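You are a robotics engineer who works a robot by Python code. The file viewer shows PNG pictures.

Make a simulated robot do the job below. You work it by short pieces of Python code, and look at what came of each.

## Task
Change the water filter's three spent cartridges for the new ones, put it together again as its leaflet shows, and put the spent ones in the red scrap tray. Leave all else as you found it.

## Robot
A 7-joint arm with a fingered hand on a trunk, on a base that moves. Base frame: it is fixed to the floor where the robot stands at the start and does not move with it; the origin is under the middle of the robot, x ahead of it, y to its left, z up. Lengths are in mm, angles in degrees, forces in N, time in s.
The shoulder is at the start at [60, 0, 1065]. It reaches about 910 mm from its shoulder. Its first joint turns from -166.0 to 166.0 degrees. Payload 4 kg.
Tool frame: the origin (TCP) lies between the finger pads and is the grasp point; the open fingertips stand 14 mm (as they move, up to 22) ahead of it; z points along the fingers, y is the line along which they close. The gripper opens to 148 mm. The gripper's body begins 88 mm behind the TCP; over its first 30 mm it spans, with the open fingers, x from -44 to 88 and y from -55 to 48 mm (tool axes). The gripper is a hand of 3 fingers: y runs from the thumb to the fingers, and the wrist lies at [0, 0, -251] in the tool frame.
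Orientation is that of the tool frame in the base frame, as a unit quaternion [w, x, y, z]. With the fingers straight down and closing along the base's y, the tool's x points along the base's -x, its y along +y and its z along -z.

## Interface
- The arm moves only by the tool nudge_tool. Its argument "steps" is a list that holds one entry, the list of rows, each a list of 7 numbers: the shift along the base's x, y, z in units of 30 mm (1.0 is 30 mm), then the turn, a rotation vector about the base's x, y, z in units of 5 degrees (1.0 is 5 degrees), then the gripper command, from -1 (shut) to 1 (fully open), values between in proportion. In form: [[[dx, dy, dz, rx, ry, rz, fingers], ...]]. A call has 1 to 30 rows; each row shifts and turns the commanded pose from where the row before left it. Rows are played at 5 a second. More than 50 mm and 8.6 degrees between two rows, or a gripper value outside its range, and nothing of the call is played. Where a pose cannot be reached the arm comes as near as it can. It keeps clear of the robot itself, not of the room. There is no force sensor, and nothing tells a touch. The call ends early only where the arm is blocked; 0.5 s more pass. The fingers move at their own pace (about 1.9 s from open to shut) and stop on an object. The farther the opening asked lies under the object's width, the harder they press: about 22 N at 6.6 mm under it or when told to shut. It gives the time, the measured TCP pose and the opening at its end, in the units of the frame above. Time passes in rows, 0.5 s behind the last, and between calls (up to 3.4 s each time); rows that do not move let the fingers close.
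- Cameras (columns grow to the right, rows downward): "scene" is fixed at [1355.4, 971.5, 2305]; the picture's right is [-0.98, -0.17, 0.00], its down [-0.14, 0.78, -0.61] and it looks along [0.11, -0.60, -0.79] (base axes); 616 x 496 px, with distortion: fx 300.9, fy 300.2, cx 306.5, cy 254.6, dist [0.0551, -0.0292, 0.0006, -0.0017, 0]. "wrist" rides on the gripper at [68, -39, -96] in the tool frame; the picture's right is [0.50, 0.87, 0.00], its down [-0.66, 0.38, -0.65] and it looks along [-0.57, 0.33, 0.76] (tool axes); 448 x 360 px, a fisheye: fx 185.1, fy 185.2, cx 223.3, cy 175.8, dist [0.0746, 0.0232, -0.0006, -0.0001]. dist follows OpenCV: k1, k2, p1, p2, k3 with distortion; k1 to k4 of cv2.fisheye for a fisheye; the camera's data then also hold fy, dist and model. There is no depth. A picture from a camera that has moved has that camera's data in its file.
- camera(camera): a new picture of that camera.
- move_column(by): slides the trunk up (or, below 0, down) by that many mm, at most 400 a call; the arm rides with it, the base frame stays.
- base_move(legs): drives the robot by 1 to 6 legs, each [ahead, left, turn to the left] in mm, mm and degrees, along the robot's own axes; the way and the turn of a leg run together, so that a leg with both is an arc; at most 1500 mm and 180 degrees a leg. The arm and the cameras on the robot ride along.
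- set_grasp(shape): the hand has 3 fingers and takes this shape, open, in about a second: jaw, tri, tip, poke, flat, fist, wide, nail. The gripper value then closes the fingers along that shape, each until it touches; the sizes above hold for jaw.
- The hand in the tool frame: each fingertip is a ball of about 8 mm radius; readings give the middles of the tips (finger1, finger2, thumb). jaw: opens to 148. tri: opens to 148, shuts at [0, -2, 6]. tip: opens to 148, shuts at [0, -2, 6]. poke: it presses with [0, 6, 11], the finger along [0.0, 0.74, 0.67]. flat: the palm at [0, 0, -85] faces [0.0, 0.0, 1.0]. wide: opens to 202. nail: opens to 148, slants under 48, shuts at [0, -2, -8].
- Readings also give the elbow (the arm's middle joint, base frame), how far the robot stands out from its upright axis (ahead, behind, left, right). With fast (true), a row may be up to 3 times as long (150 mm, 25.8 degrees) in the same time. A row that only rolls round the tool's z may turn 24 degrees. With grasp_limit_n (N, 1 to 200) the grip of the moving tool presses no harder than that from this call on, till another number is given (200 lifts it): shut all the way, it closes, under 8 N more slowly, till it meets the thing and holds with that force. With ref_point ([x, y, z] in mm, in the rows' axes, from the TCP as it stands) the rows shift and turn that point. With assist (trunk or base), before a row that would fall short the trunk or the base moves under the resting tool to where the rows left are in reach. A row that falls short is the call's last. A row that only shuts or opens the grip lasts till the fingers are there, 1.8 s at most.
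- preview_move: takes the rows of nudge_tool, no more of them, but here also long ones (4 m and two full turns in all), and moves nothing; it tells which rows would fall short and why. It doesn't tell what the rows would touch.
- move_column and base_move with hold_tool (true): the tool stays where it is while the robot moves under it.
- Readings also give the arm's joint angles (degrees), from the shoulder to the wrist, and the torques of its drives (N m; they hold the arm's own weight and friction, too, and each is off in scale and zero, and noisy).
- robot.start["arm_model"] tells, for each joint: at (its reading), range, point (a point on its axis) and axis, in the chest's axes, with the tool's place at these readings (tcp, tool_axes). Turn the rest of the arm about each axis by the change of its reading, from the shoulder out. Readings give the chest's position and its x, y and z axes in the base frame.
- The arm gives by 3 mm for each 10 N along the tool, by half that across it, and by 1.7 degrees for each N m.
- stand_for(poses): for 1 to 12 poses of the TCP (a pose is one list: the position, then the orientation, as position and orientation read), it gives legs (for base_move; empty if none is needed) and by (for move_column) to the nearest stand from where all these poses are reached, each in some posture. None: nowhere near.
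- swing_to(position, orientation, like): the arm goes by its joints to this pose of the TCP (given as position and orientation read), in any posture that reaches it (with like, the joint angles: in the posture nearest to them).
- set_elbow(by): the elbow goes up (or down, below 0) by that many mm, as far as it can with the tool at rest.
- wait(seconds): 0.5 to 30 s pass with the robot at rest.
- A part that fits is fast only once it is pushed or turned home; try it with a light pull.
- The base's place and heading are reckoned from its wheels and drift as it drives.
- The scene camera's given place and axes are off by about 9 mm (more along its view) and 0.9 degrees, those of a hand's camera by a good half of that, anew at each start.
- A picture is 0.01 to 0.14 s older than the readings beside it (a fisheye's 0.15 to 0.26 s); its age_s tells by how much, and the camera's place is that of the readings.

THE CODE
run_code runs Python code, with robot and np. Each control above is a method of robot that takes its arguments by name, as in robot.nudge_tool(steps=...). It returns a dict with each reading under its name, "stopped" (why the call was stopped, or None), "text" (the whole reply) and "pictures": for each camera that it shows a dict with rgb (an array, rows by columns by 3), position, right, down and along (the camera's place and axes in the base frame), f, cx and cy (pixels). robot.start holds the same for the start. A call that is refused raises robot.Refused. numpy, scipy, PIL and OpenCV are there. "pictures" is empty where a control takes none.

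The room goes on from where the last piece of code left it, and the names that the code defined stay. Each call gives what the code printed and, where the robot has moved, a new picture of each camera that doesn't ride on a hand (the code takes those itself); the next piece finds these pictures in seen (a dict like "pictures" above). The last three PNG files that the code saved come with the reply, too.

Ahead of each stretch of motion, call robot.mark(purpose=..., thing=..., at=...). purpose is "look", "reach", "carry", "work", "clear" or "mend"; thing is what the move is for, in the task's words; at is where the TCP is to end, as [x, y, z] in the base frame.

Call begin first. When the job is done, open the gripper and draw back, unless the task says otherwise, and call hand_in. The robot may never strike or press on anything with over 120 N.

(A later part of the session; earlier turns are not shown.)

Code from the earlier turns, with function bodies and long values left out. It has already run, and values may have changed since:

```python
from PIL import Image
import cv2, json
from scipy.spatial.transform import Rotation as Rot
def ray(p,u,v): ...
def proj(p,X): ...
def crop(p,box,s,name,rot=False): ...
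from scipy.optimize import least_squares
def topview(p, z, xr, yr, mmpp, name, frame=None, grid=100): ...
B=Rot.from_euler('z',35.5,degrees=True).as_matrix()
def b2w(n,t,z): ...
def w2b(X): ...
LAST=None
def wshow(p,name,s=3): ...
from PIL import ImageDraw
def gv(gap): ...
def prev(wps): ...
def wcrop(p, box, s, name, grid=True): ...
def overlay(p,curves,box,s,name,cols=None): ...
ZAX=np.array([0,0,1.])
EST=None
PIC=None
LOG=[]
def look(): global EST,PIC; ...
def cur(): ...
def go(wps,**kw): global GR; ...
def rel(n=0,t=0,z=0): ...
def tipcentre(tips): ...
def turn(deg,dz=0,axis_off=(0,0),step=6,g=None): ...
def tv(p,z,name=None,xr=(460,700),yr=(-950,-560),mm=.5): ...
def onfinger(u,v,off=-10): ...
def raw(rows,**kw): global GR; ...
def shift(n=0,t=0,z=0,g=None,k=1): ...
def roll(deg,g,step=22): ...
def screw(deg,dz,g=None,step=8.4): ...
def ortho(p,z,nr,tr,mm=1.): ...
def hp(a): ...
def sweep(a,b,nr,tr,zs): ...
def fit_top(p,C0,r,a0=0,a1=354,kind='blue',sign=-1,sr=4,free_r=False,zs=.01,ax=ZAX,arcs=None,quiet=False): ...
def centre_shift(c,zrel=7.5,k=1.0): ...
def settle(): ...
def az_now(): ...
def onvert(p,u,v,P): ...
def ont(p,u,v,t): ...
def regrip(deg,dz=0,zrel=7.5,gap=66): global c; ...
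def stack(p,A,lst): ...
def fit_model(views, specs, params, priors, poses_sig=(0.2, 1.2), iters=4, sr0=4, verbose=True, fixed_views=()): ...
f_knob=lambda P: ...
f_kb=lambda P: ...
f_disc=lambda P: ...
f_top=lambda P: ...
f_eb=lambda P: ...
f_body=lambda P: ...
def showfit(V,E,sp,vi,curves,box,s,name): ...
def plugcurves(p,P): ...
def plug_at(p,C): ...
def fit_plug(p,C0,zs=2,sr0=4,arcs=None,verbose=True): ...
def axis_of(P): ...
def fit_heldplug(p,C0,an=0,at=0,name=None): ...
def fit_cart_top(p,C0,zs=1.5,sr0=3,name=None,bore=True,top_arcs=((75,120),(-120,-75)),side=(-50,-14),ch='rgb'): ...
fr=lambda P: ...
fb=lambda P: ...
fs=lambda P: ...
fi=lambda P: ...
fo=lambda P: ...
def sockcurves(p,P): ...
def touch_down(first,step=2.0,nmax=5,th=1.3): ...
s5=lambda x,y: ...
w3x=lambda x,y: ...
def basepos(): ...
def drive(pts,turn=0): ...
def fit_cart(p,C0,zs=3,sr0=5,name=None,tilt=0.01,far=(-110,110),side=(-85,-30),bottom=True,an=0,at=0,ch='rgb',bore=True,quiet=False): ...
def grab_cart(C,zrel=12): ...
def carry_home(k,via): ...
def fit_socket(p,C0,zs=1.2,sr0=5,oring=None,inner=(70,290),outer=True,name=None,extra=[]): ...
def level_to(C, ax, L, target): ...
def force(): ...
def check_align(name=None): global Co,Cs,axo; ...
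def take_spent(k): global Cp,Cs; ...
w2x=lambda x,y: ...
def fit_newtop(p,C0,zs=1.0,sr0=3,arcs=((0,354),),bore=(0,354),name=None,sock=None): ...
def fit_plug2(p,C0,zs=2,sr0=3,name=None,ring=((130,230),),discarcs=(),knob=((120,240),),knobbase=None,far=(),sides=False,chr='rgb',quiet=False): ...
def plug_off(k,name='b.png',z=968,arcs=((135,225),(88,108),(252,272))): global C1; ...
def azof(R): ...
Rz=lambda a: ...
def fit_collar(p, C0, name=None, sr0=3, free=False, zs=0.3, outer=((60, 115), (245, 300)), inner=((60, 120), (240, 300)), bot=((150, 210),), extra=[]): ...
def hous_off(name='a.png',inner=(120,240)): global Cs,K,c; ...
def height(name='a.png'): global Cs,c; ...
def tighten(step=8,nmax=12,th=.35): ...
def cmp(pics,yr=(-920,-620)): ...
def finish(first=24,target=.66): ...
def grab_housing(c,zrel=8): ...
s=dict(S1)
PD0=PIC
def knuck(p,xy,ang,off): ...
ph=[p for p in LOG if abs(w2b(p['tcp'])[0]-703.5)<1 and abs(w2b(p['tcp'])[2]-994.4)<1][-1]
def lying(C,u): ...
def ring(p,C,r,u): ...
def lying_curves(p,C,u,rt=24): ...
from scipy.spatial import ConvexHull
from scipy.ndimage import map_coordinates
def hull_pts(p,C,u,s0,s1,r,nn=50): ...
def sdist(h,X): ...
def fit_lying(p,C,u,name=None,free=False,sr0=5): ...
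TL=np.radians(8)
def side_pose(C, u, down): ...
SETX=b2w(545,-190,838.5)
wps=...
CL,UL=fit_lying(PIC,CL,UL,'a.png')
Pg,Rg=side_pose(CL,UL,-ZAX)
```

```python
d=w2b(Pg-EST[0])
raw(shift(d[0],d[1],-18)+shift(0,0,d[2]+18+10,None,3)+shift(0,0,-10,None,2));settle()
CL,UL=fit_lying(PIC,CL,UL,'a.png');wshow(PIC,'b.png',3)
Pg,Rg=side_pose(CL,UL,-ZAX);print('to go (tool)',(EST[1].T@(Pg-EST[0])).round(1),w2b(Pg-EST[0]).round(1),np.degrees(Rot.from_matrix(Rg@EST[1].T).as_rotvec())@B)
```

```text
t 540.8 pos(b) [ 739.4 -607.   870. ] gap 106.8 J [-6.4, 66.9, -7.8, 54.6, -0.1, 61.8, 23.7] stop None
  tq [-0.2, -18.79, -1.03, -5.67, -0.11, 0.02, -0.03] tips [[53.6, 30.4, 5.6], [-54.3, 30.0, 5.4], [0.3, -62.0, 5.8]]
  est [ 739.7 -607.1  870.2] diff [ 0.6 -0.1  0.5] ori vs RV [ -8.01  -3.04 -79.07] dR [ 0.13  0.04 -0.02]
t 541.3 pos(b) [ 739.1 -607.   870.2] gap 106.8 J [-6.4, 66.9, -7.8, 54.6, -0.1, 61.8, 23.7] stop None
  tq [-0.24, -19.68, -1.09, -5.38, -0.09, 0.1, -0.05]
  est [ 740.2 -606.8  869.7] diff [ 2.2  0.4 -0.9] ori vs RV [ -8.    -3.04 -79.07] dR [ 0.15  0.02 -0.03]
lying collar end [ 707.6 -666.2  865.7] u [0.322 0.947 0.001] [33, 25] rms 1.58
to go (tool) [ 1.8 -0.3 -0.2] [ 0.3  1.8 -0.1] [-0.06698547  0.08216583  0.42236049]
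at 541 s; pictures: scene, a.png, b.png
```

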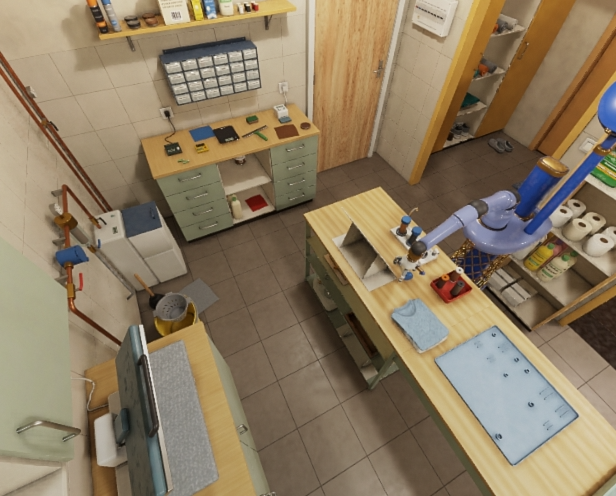

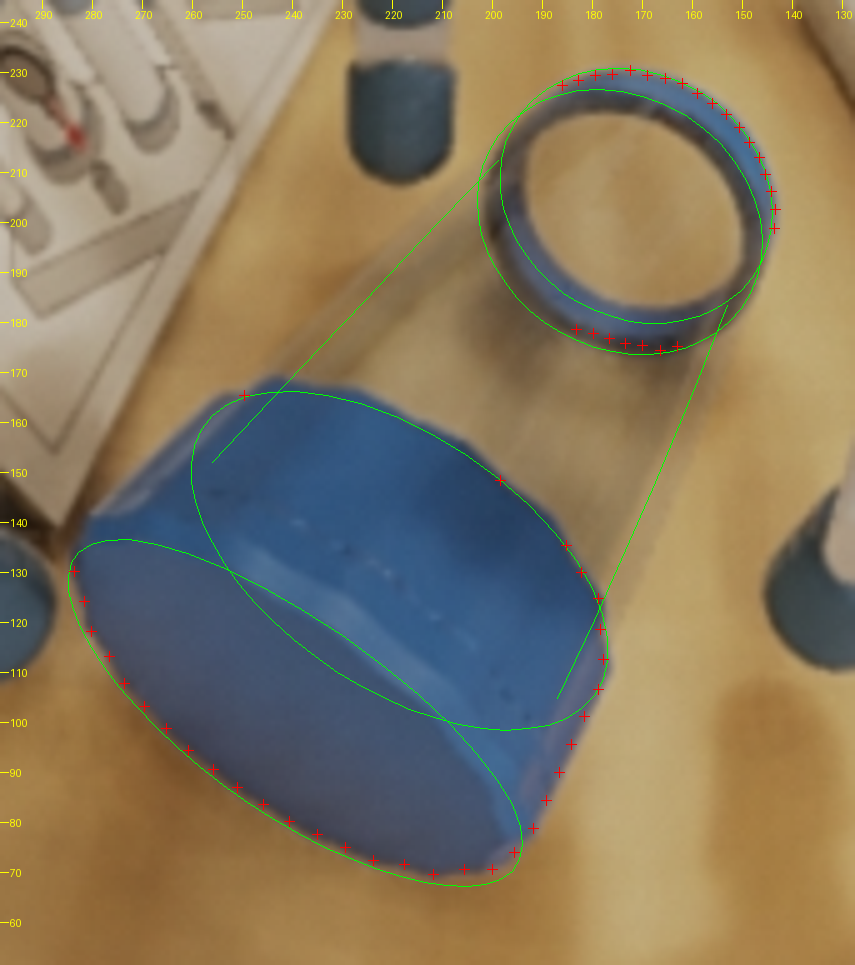

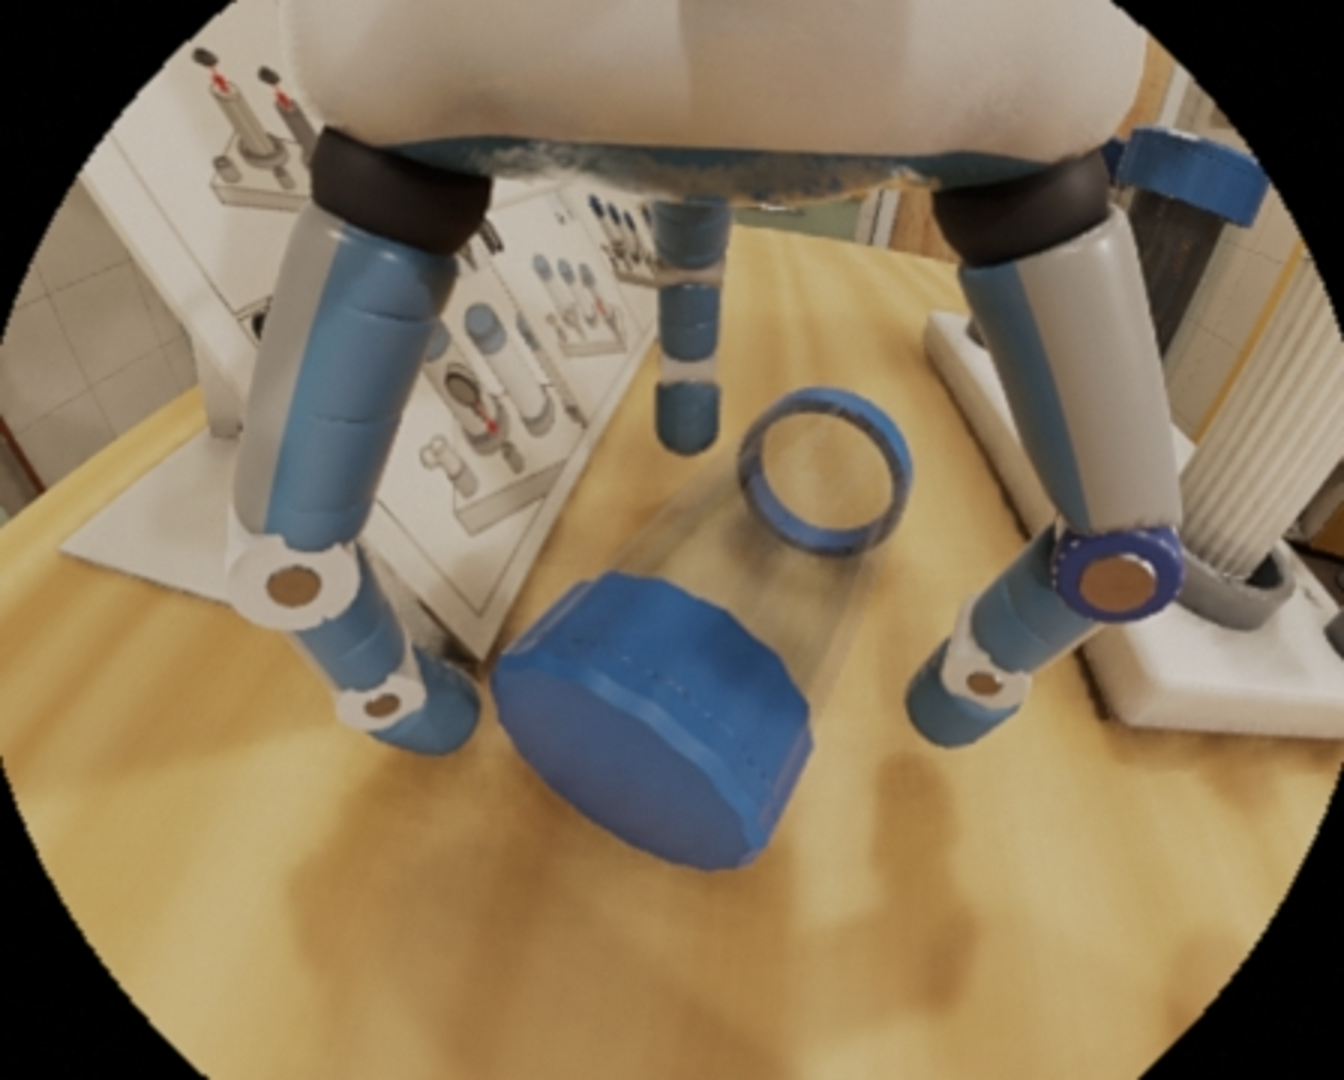

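```python
raw(shift(0,0,0,-1,5),grasp_limit_n=14);settle()
print(LAST['fingertips'])
CL,UL=fit_lying(PIC,CL,UL,'a.png',free=True);wshow(PIC,'b.png',3)
print('in tool',(EST[1].T@(CL-EST[0])).round(1),(EST[1].T@UL).round(3))
```

```text
t 544.2 pos(b) [ 739.1 -607.   870. ] gap 61.7 J [-6.5, 67.0, -7.8, 54.6, -0.1, 61.8, 23.7] stop None
  tq [-0.23, -20.07, -1.05, -5.54, -0.09, 0.08, -0.05] tips [[22.9, 17.6, 4.2], [-24.2, 19.4, 3.9], [0.2, -43.1, 4.6]]
  est [ 740.2 -606.8  869.6] diff [ 2.2  0.4 -0.8] ori vs RV [ -8.03  -3.05 -79.07] dR [ 0.1   0.03 -0.03]
t 544.7 pos(b) [ 739.2 -607.   870.1] gap 61.2 J [-6.5, 67.0, -7.8, 54.6, -0.1, 61.8, 23.7] stop None
  tq [-0.22, -19.89, -1.0, -5.61, -0.1, 0.16, -0.04]
  est [ 740.3 -606.8  869.6] diff [ 2.1  0.4 -0.9] ori vs RV [ -7.97  -3.09 -79.06] dR [ 0.06  0.12 -0.02]
[[22.9, 17.6, 4.2], [-24.8, 18.7, 3.6], [0.1, -44.1, 6.3]]
lying collar end [ 707.8 -666.   866.1] u [ 0.347  0.933 -0.095] [19, 31] rms 1.52
in tool [-65.5 -11.3  12.6] [ 0.999  0.021 -0.043]
at 545 s; pictures: scene, a.png, b.png
```

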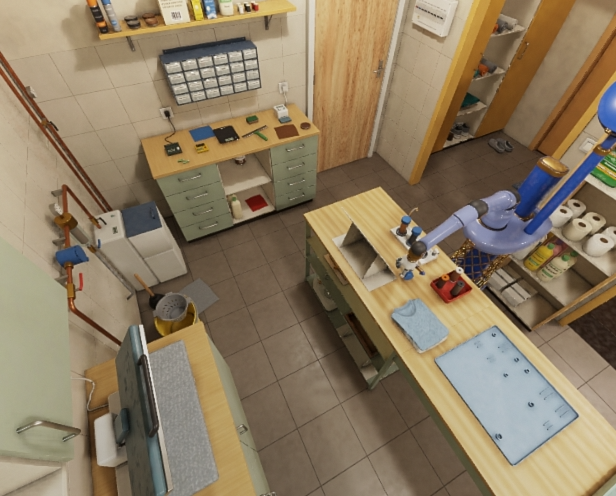

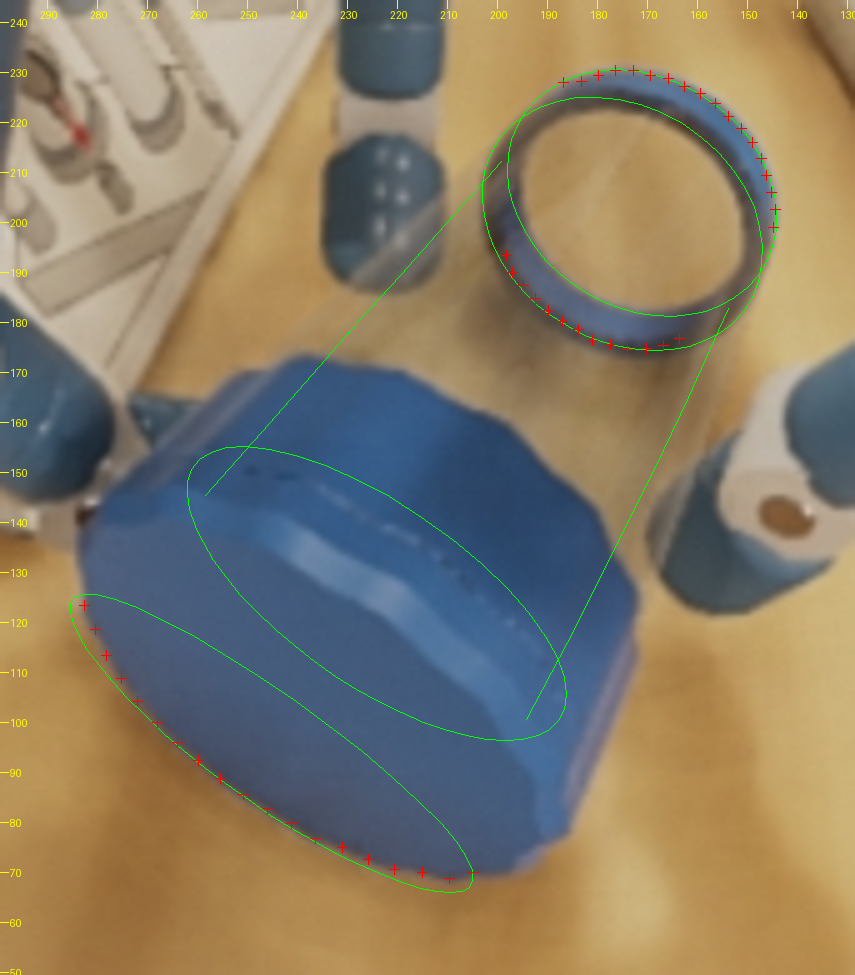

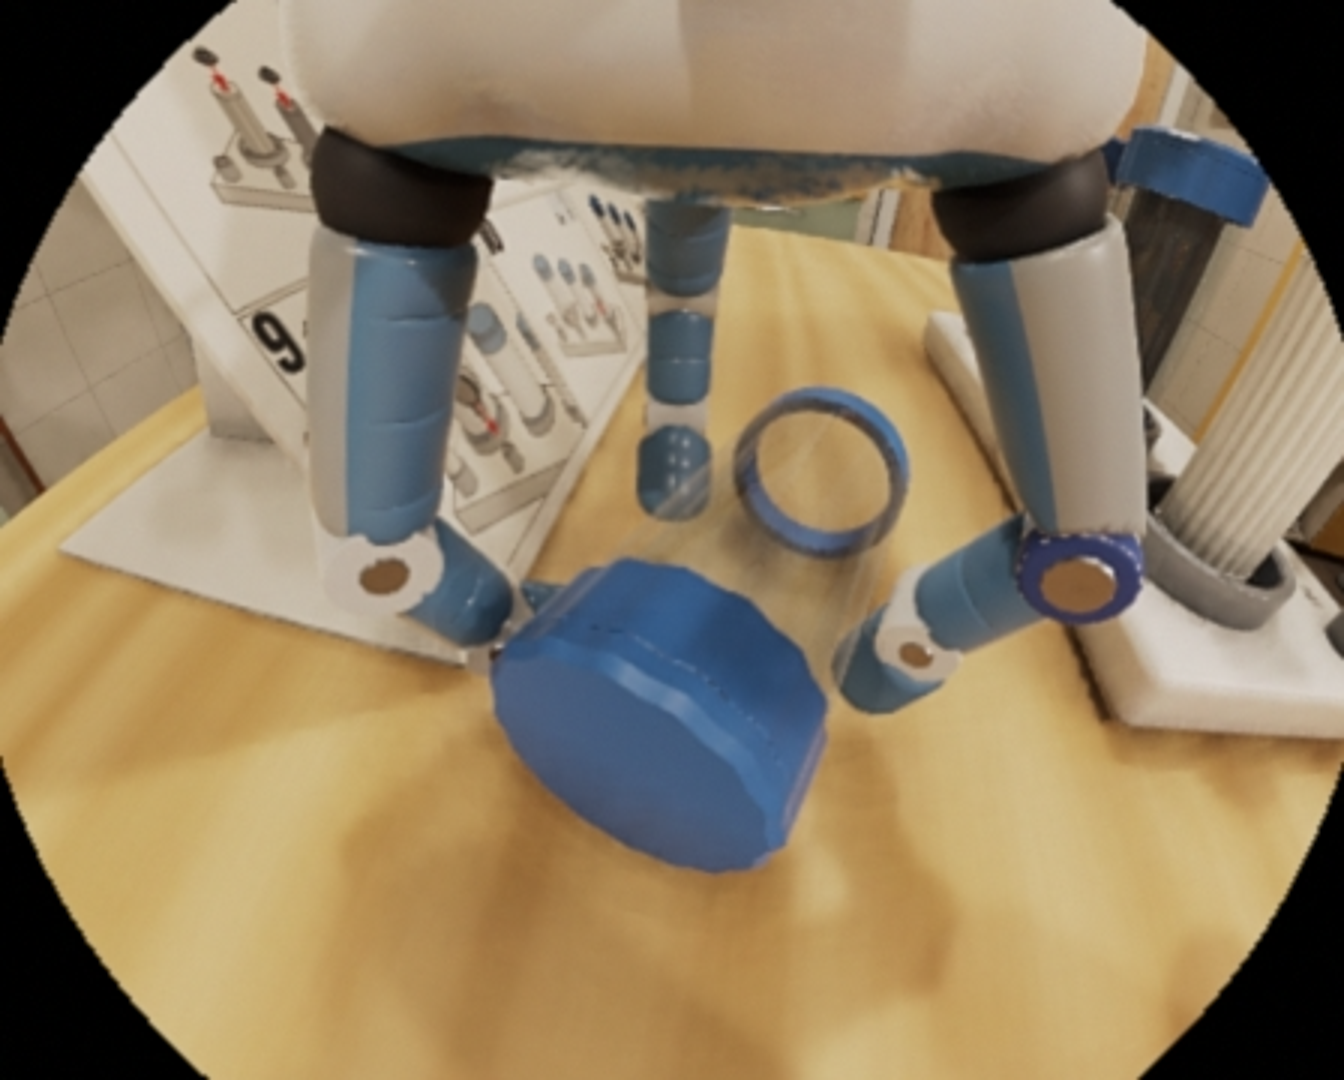

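```python
pA=PIC
raw(shift(0,0,15,-1,3));settle();pB=PIC
print(LAST['fingertips'])
ims=[wcrop(p,(130,50,300,245),4,None) for p in (pA,pB)];W=Image.new('RGB',(1360,780));W.paste(ims[0],(0,0));W.paste(ims[1],(680,0));W.save('a.png')
```

```text
t 545.8 pos(b) [ 741.3 -607.7  884.7] gap 61.7 J [-6.3, 65.7, -7.8, 54.4, -0.1, 63.2, 23.4] stop None
  tq [-0.2, -19.65, -1.01, -6.07, -0.11, 0.2, -0.04] tips [[22.9, 15.5, 4.6], [-24.8, 17.5, 3.4], [0.1, -44.1, 6.3]]
  est [ 741.7 -607.9  884.4] diff [ 0.8 -0.6 -0.7] ori vs RV [ -7.87  -3.1  -79.06] dR [-0.02 -0.08  0.01]
t 546.3 pos(b) [ 741.3 -607.6  884.4] gap 61.3 J [-6.3, 65.7, -7.8, 54.3, -0.1, 63.2, 23.5] stop None
  tq [-0.16, -19.88, -1.06, -5.86, -0.13, 0.11, -0.04]
  est [ 741.7 -607.9  884.1] diff [ 0.8 -0.5 -0.6] ori vs RV [ -8.02  -3.08 -79.06] dR [ 0.15 -0.25  0.01]
[[22.9, 15.5, 4.6], [-25.8, 18.2, 4.9], [-0.9, -44.4, 6.2]]
at 546 s; pictures: scene, a.png
```

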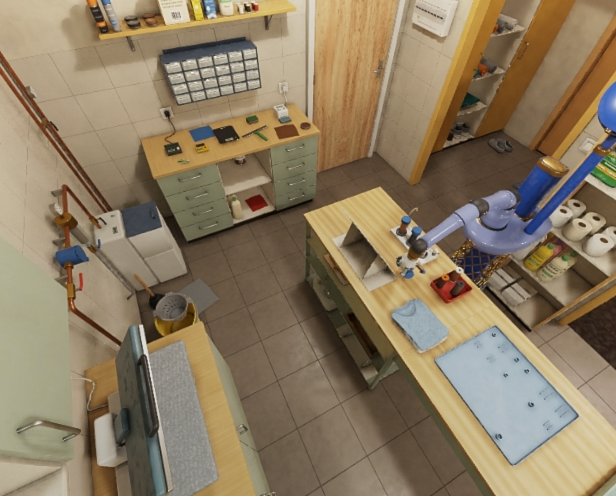

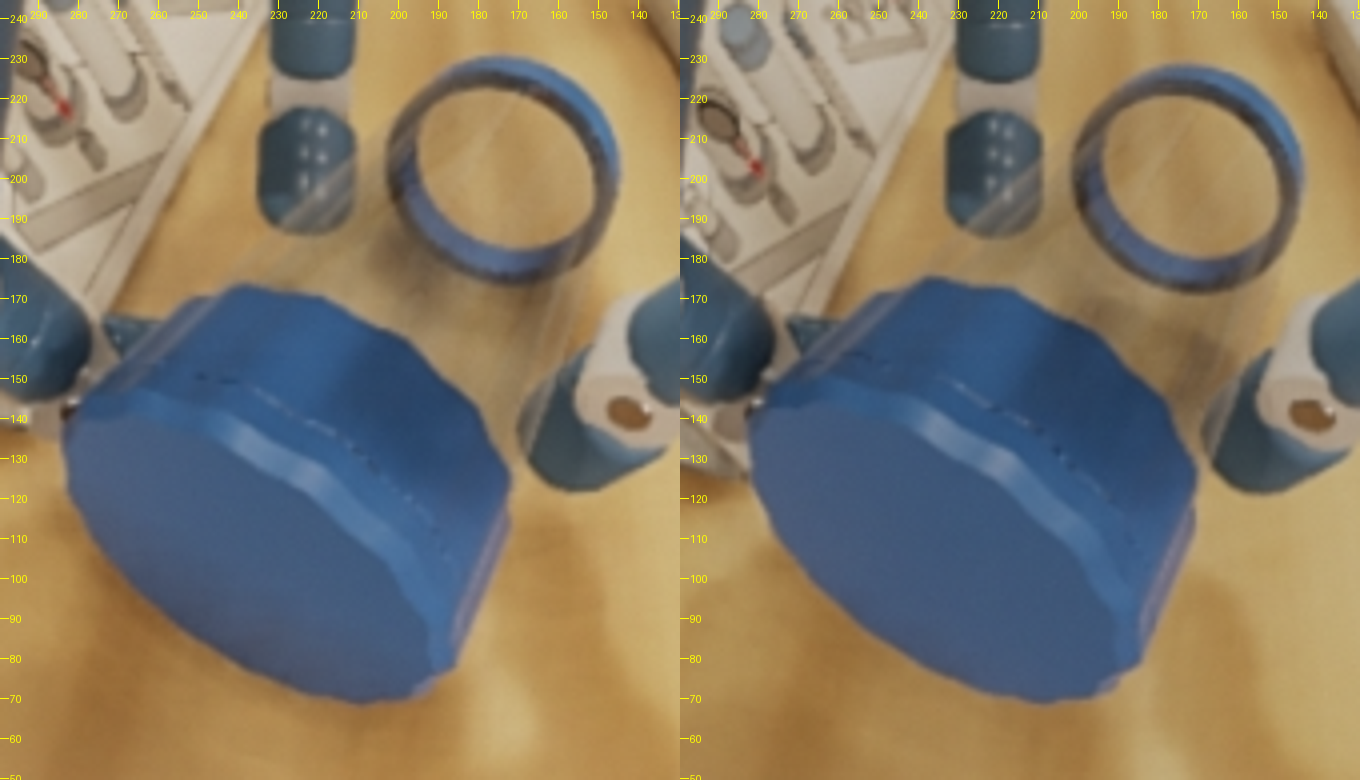

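```python
def fit_lying(p,C,u,name=None,free=False,sr0=5):
    im=p['rgb'].astype(float);sc=(im[...,2]-im[...,0])/(im.sum(2)+30)
    e1=np.cross(u,p['R'][:,2]);e1/=np.linalg.norm(e1);e2=np.cross(e1,u)
    def un(x):
        uu=u+x[3]*e1*.01+x[4]*e2*.01;uu/=np.linalg.norm(uu);return C+u*58+x[:3]-uu*58,uu
    x=np.zeros(5);parts=((95,115,26.9),(0,10,26.2))
    for it in range(5):
        Cc,uu=un(x);E=[];sr=sr0 if it<2 else 2.5
        for pt in parts:
            P,N,h=hull_pts(p,Cc,uu,*pt);ds=np.arange(-sr,sr+.01,.25);Q=P[:,None]+ds[None,:,None]*N[:,None]
            v=map_coordinates(sc,[Q[...,1],Q[...,0]],order=1);g=-np.gradient(v,axis=1);k=g.argmax(1);i=np.arange(len(P))
            ok=(g[i,k]>.004)&(v[:,-4:].mean(1)<-.06)&(k>0)&(k<len(ds)-1);E.append(Q[i,k][ok])
        def res(x):
            Cc,uu=un(x);return np.r_[np.concatenate([sdist(hull_pts(p,Cc,uu,*pt)[2],e) for pt,e in zip(parts,E) if len(e)])/.5,x[:3]/5,x[3:]/10]
        o=least_squares(res,x,loss='soft_l1',jac=lambda x:np.array([(res(x+e*.05)-res(x-e*.05))/.1 for e in np.eye(5)]).T);x=o.x
    Cc,uu=un(x);print('collar end',w2b(Cc).round(1),'u',w2b(uu).round(3),'in tool',(p['R'].T@(Cc-p['tcp'])).round(1),(p['R'].T@uu).round(3),[len(e) for e in E],'rms',np.std(o.fun).round(2))
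    if name:
        cv_=[hull_pts(p,Cc,uu,*pt)[2] for pt in parts]
        q=np.concatenate(cv_);lo=np.maximum(q.min(0)-15,0).astype(int);hi=(q.max(0)+15).astype(int);sc_=int(1000/max(hi-lo))
        overlay(p,cv_+[e[j:j+1] for e in E for j in range(len(e))],(lo[0],lo[1],hi[0],hi[1]),sc_,name,cols=['lime']*2+['red']*sum(len(e) for e in E))
    return Cc,uu
def ring(p,C,r,u):
    e1=np.cross(u,p['R'][:,2]);e1/=np.linalg.norm(e1);e2=np.cross(e1,u);a=np.radians(np.arange(0,361,8))
    return proj(p,C+r*(np.outer(np.cos(a),e1)+np.outer(np.sin(a),e2)))
def inhand(p,name=None):
    global CT,UT
    C_,u_=fit_lying(p,p['tcp']+p['R']@CT,p['R']@UT,name,sr0=6);CT=p['R'].T@(C_-p['tcp']);UT=p['R'].T@u_;return C_,u_
CT=np.array([-65.5,-11.3,13.]);UT=np.array([.99,0,-.14]);UT/=np.linalg.norm(UT)
inhand(LOG[LOG.index(pA)-2] if False else [p for p in LOG if abs(p['tips'][2][1]+62)<1][-1]);inhand(pA);inhand(pB)
robot.wait(seconds=1.0);settle();inhand(PIC,'a.png')
```

```text
collar end [ 707.  -664.9  865.6] u [0.333 0.943 0.017] in tool [-64.6 -12.2  13.2] [ 0.988  0.005 -0.154] [49, 35] rms 1.45
collar end [ 708.9 -664.6  865.6] u [0.3   0.952 0.054] in tool [-63.7 -10.7  12.9] [ 0.981 -0.03  -0.19 ] [42, 35] rms 1.59
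collar end [ 708.3 -665.4  878.2] u [0.315 0.946 0.079] in tool [-63.9 -12.6  14.8] [ 0.976 -0.014 -0.216] [45, 41] rms 1.88
t 547.8 pos(b) [ 741.3 -607.6  884.4] gap 61.4 J [-6.3, 65.7, -7.8, 54.3, -0.1, 63.2, 23.5] stop None
  tq [-0.31, -20.07, -1.06, -5.85, -0.11, 0.13, -0.04]
  est [ 741.7 -607.9  884.1] diff [ 0.8 -0.5 -0.6] ori vs RV [ -8.01  -3.09 -79.06] dR [ 0.14 -0.25  0.01]
collar end [ 707.5 -665.1  878.6] u [0.317 0.946 0.074] in tool [-63.9 -13.4  14.4] [ 0.978 -0.011 -0.21 ] [45, 40] rms 1.78
at 548 s; pictures: scene, a.png
```

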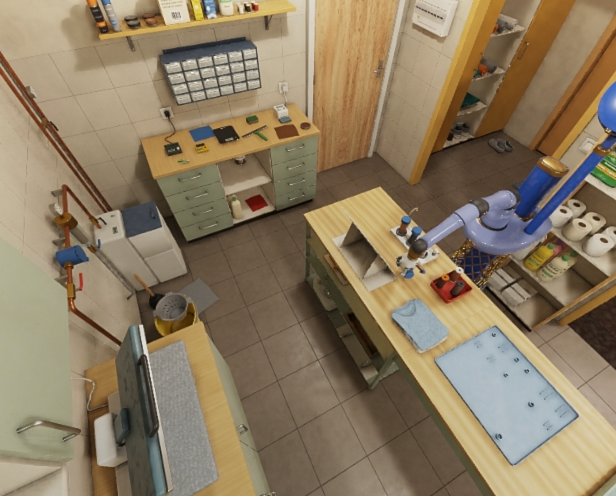

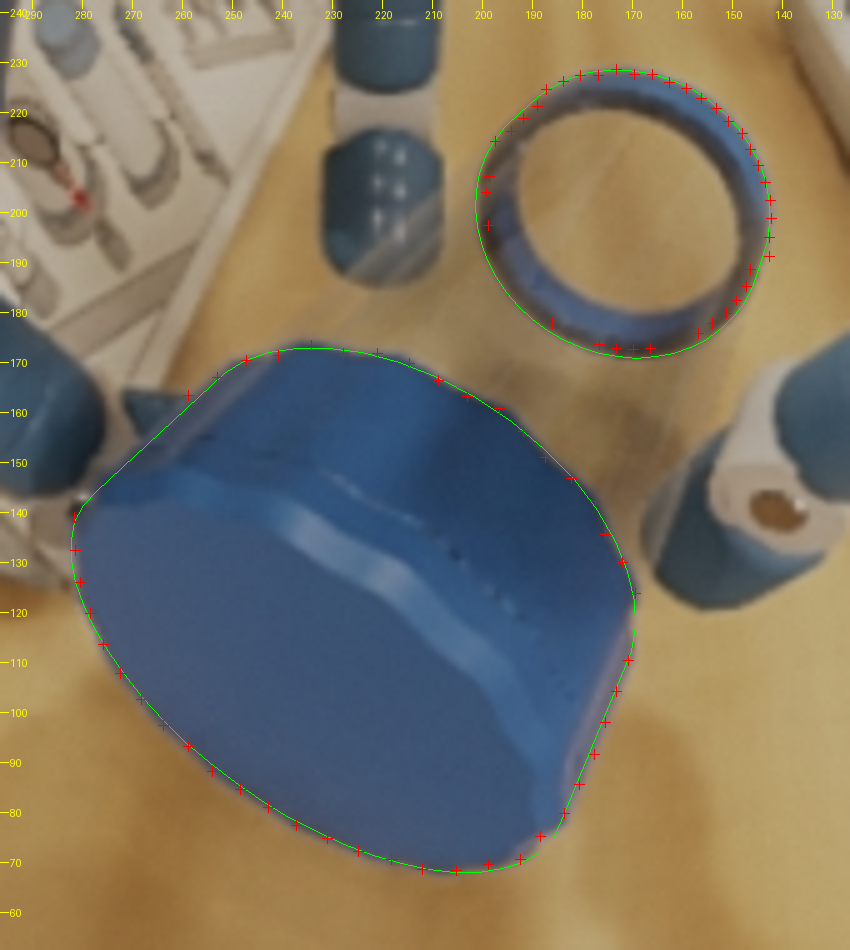

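```python
UB=np.array([0,0,-.015])
def upright_pose(X,yaw):
    u=UT-UB;u=u/np.linalg.norm(u)
    zt=np.array([0,0,1.]);f=zt-u*(zt@u);f/=np.linalg.norm(f)
    dd=b2w(np.cos(np.radians(yaw)),np.sin(np.radians(yaw)),0)
    R=np.c_[ZAX,dd,np.cross(ZAX,dd)]@np.c_[u,f,np.cross(u,f)].T
    return X-R@CT,R
SETX=b2w(545,-188,838.5)
Ps,Rs=upright_pose(SETX,22);R0=EST[1];rv=Rot.from_matrix(Rs@R0.T).as_rotvec();Ri=lambda a:Rot.from_rotvec(rv*a).as_matrix()@R0
robot.mark(purpose="mend",thing="stand the first housing upright on the bench",at=list(map(float,Ps)))
wps=[(b2w(735,-600,930),Ri(0),-1,12),(b2w(712,-555,1015),Ri(.12),-1,18,5),(b2w(645,-400,1045),Ri(.52),-1,22,5),(b2w(570,-245,1005),Ri(.92),-1,22,5),(Ps+ZAX*60,Rs,-1,16,4),(Ps+ZAX*30,Rs,-1,10,4)]
print(w2b(Ps));prev(wps)
```

```text
[ 548.76315164 -201.75808255  903.84902363]
every row is in reach
fingertips at the last pose, as now bent (base frame): [[580.0, 152.0, 956.0], [576.0, 144.0, 908.0], [527.0, 183.0, 934.0]]
at 548 s; pictures: scene
```

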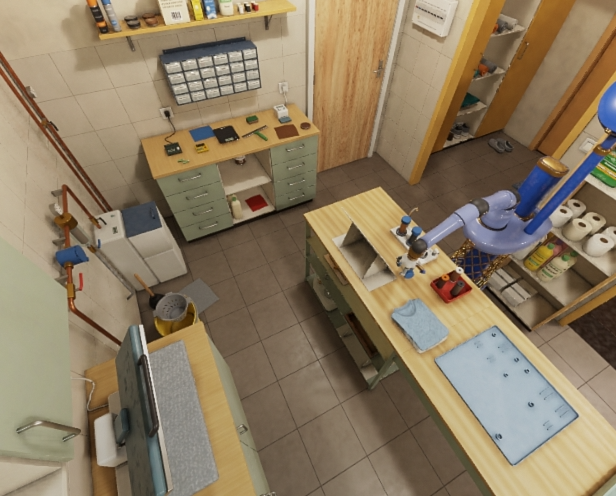

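```python
go(wps[:2]);inhand(PIC)
if LAST['finger_gap']>55 and abs(UT[2]+.21)<.06:
    go(wps[2:]);settle();C_,u_=inhand(PIC,'a.png');wshow(PIC,'b.png',3)
```

```text
t 550.2 pos(b) [ 706.8 -555.7 1018.7] gap 61.5 J [-9.0, 42.2, -6.1, 74.5, 4.4, 59.1, 28.0] stop None
  tq [0.13, -16.96, -0.45, -6.32, 0.09, 0.01, -0.07] tips [[24.3, 14.8, 4.1], [-24.3, 16.8, 4.8], [-0.9, -44.4, 6.2]]
  est [ 707.3 -555.7 1018.6] diff [ 1.1 -0.  -0.1] ori vs RV [  3.43  -3.53 -84.13] dR [-0.01  0.19 -0.1 ]
collar end [ 669.2 -607.9 1002.8] u [0.377 0.898 0.226] in tool [-63.7 -14.4  12.6] [ 0.981 -0.01  -0.193] [37, 39] rms 1.38
t 555.3 pos(b) [ 551.5 -198.7  933.8] gap 61.6 J [-24.7, 69.5, 38.0, 115.0, 22.1, -91.2, 57.6] stop None
  tq [-0.02, -15.35, 4.1, -1.95, -0.79, -1.15, 0.05] tips [[24.3, 14.8, 4.1], [-25.0, 17.1, 5.2], [-0.9, -44.4, 6.2]]
  est [ 551.1 -198.4  933.1] diff [-0.8  0.5 -1.4] ori vs RV [  94.64   -5.91 -104.15] dR [0.03 0.01 0.07]
t 555.8 pos(b) [ 551.6 -198.9  933.7] gap 61.6 J [-24.7, 69.5, 38.0, 115.0, 22.1, -91.1, 57.6] stop None
  tq [-0.16, -15.99, 4.44, -1.57, -0.7, -1.17, -0.01]
  est [ 551.2 -198.7  933. ] diff [-0.8  0.5 -1.4] ori vs RV [  94.53   -5.86 -104.15] dR [ 0.07 -0.04 -0.02]
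collar end [ 547.6 -183.7  867.8] u [-0.021 -0.013  1.   ] in tool [-63.6 -14.4  15.1] [ 0.975 -0.008 -0.221] [20, 50] rms 1.22
at 556 s; pictures: scene, a.png, b.png
```

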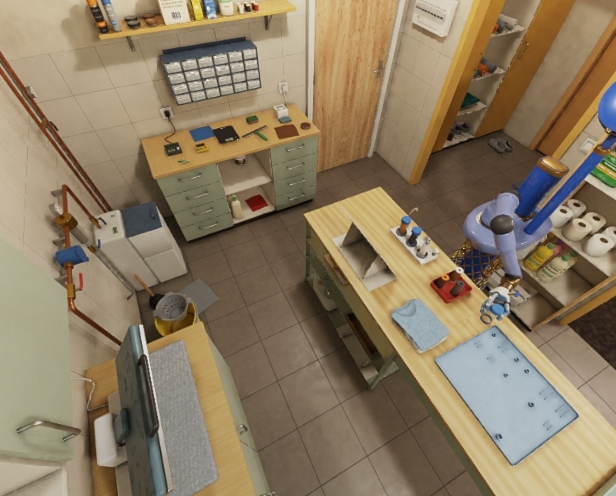

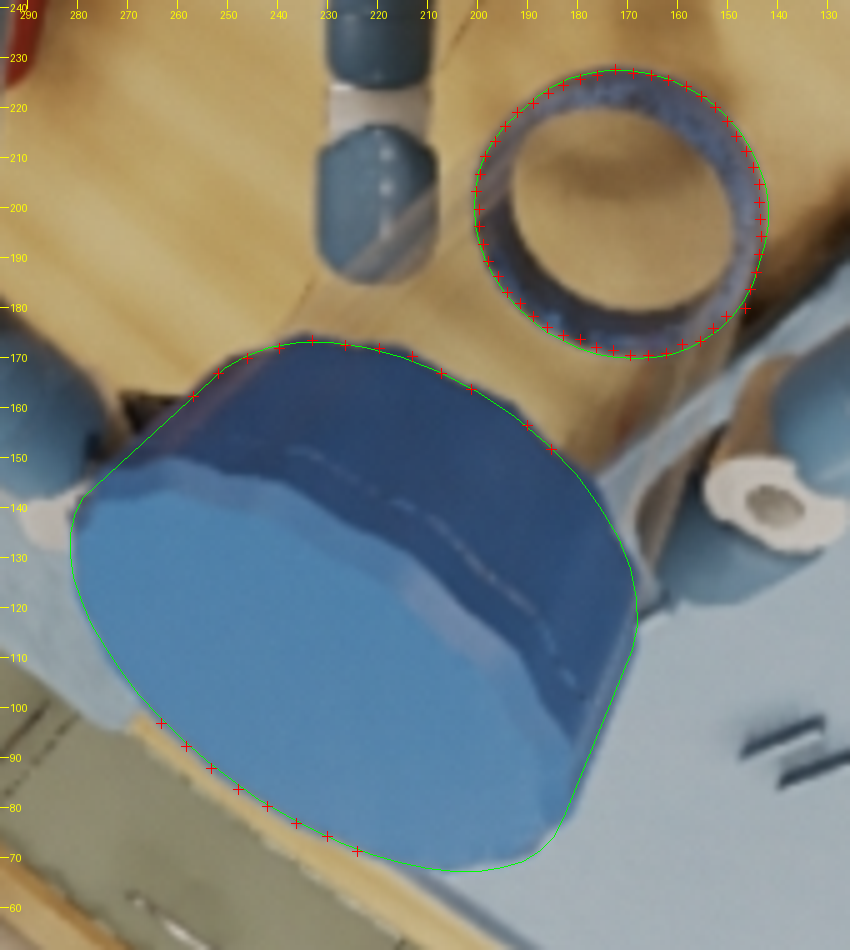

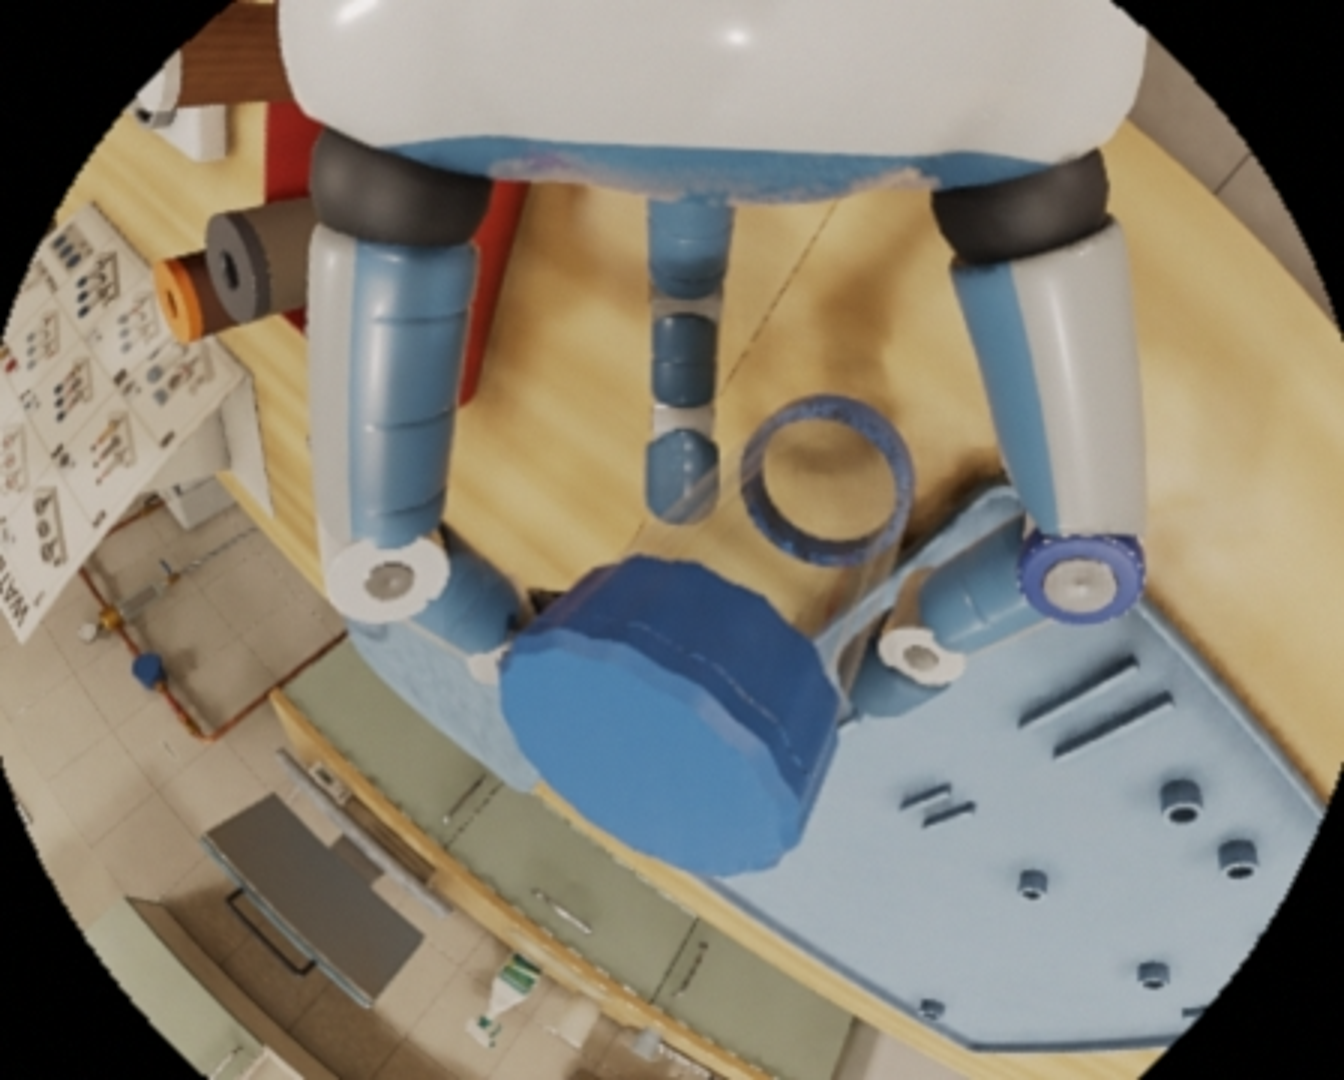

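```python
im=topview(PIC,838.5,(420,680),(-330,-70),.3,None,B,50);d=ImageDraw.Draw(im)
b=w2b(C_);x,y=(-70-b[1])/.3,(680-b[0])/.3;r_=26.3/.3;d.ellipse((x-r_,y-r_,x+r_,y+r_),outline='lime');im.save('a.png')
print(w2b(LAST['elbow']),w2b(EST[0]-EST[1][:,2]*251))
s['rgb']=seen['scene']['rgb'];crop(s,(420,180,580,360),5,'b.png')
```

```text
[ 416.03740239 -457.54458778 1244.7       ] [ 323.32584345 -291.55221097  982.37311107]
at 556 s; pictures: a.png, b.png
```

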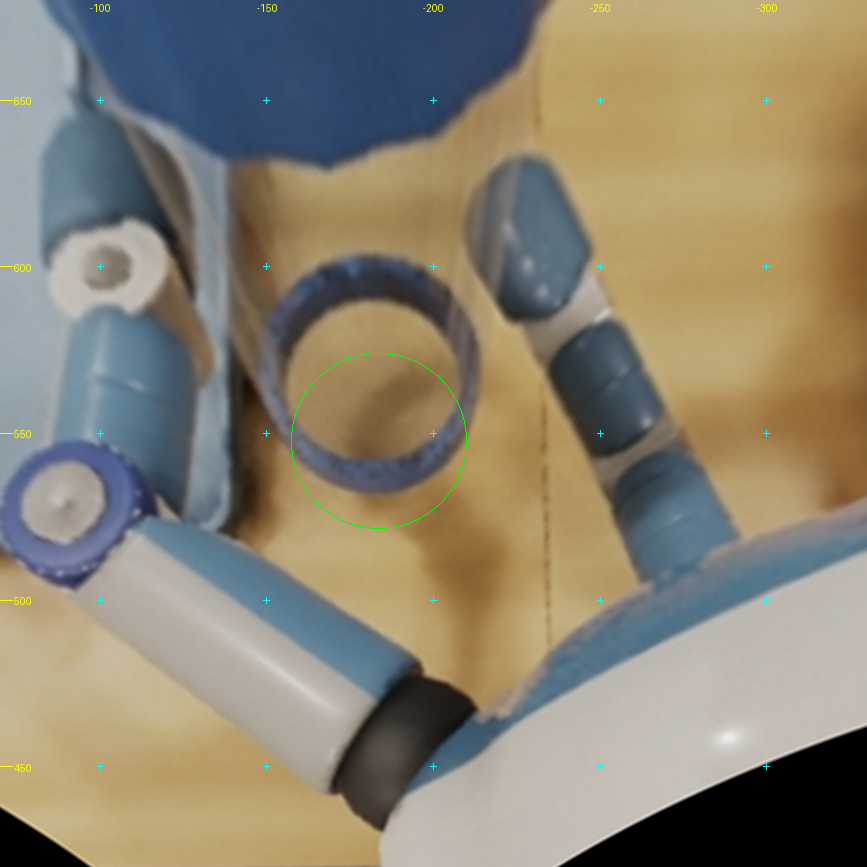

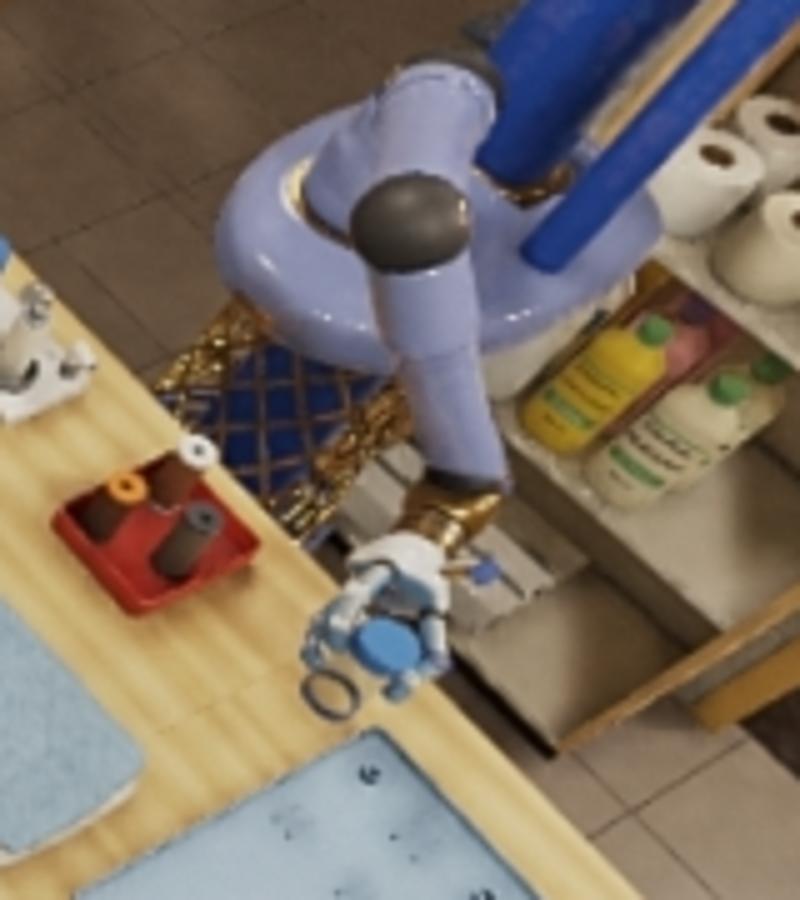

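```python
T0=LAST['joint torques']
def dT(): return (np.array(LAST['joint torques'])-T0).round(2)
raw(shift(0,-2,-18,None,3)+shift(0,0,-9,None,3)+shift());print(dT());C_,u_=inhand(PIC)
for k in range(4):
    if dT()[1]>1.0: break
    raw(shift(0,0,-1.6)+shift());print(dT());C_,u_=inhand(PIC)
wshow(PIC,'b.png',2)
```

```text
t 557.3 pos(b) [ 552.5 -203.5  906.6] gap 61.5 J [-25.5, 73.3, 35.8, 112.6, 19.7, -91.9, 59.2] stop None
  tq [-0.23, -12.55, 3.43, 0.29, 0.11, 0.22, -0.08] tips [[25.2, 14.7, 3.5], [-23.6, 17.2, 4.1], [-0.1, -46.1, 6.3]]
  est [ 552.9 -203.   907. ] diff [0.6 1.  0.9] ori vs RV [  94.86   -5.77 -104.07] dR [-0.12 -0.05 -0.01]
[-0.07  3.44 -1.01  1.86  0.81  1.39 -0.07]
collar end [ 551.2 -188.1  839.2] u [-0.013 -0.013  1.   ] in tool [-66.  -13.4  17. ] [ 0.978 -0.008 -0.209] [14, 50] rms 1.08
at 557 s; pictures: scene, b.png
```

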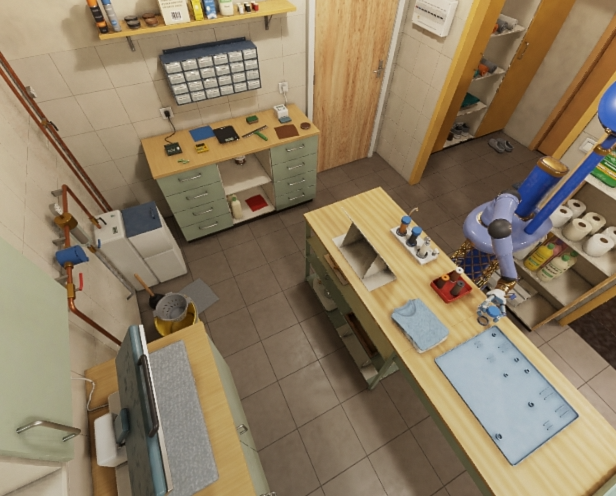

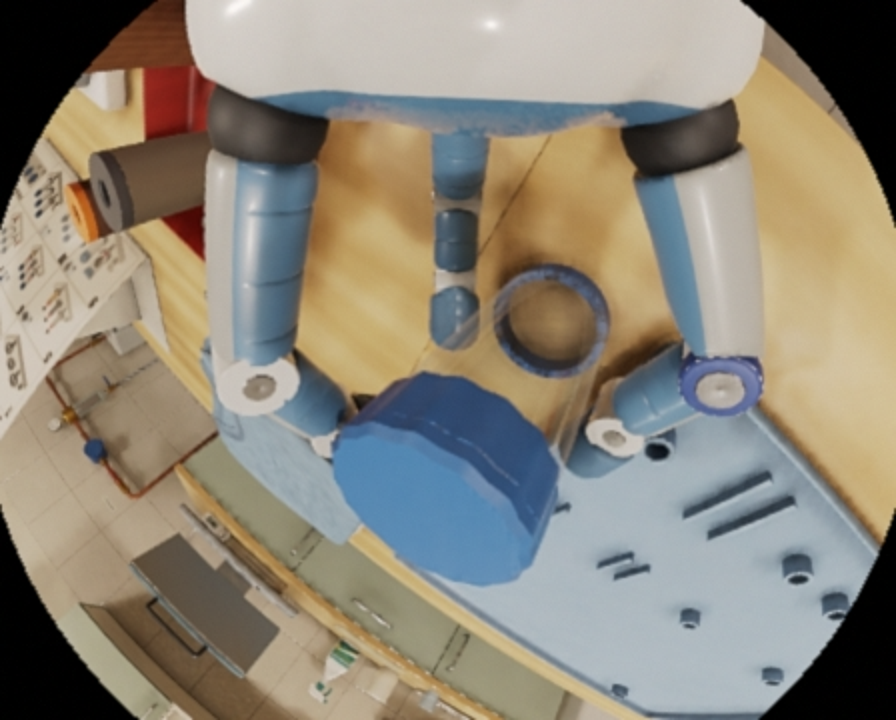

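```python
raw(shift(0,0,.6,gv(58))+shift(0,0,0,gv(64))+shift(0,0,0,gv(70))+shift(0,0,.6,gv(78))+shift(0,0,1,gv(88))+shift(0,0,0,gv(88)));settle()
C_,u_=inhand(PIC,'a.png');wshow(PIC,'b.png',3)
```

```text
t 559.3 pos(b) [ 552.  -201.1  906.4] gap 87.8 J [-25.5, 73.1, 35.9, 112.8, 20.0, -91.8, 59.0] stop None
  tq [-0.18, -15.4, 4.12, -1.32, -0.55, -0.97, -0.01] tips [[45.1, 26.3, 5.1], [-45.1, 25.4, 6.1], [0.3, -51.7, 6.5]]
  est [ 551.3 -201.   906.7] diff [-1.4  0.2  0.6] ori vs RV [  94.64   -5.93 -104.05] dR [ 0.1   0.02 -0.06]
t 559.8 pos(b) [ 552.  -201.1  906.4] gap 88.1 J [-25.5, 73.1, 35.9, 112.8, 19.9, -91.8, 59.0] stop None
  tq [-0.27, -15.24, 4.12, -1.28, -0.55, -0.95, 0.0]
  est [ 551.3 -201.   906.7] diff [-1.4  0.2  0.6] ori vs RV [  94.65   -5.93 -104.05] dR [ 0.1   0.02 -0.06]
collar end [ 548.7 -186.6  839.5] u [ 0.012 -0.001  1.   ] in tool [-65.5 -13.5  16.1] [ 0.983 -0.006 -0.184] [18, 50] rms 1.06
at 560 s; pictures: scene, a.png, b.png
```

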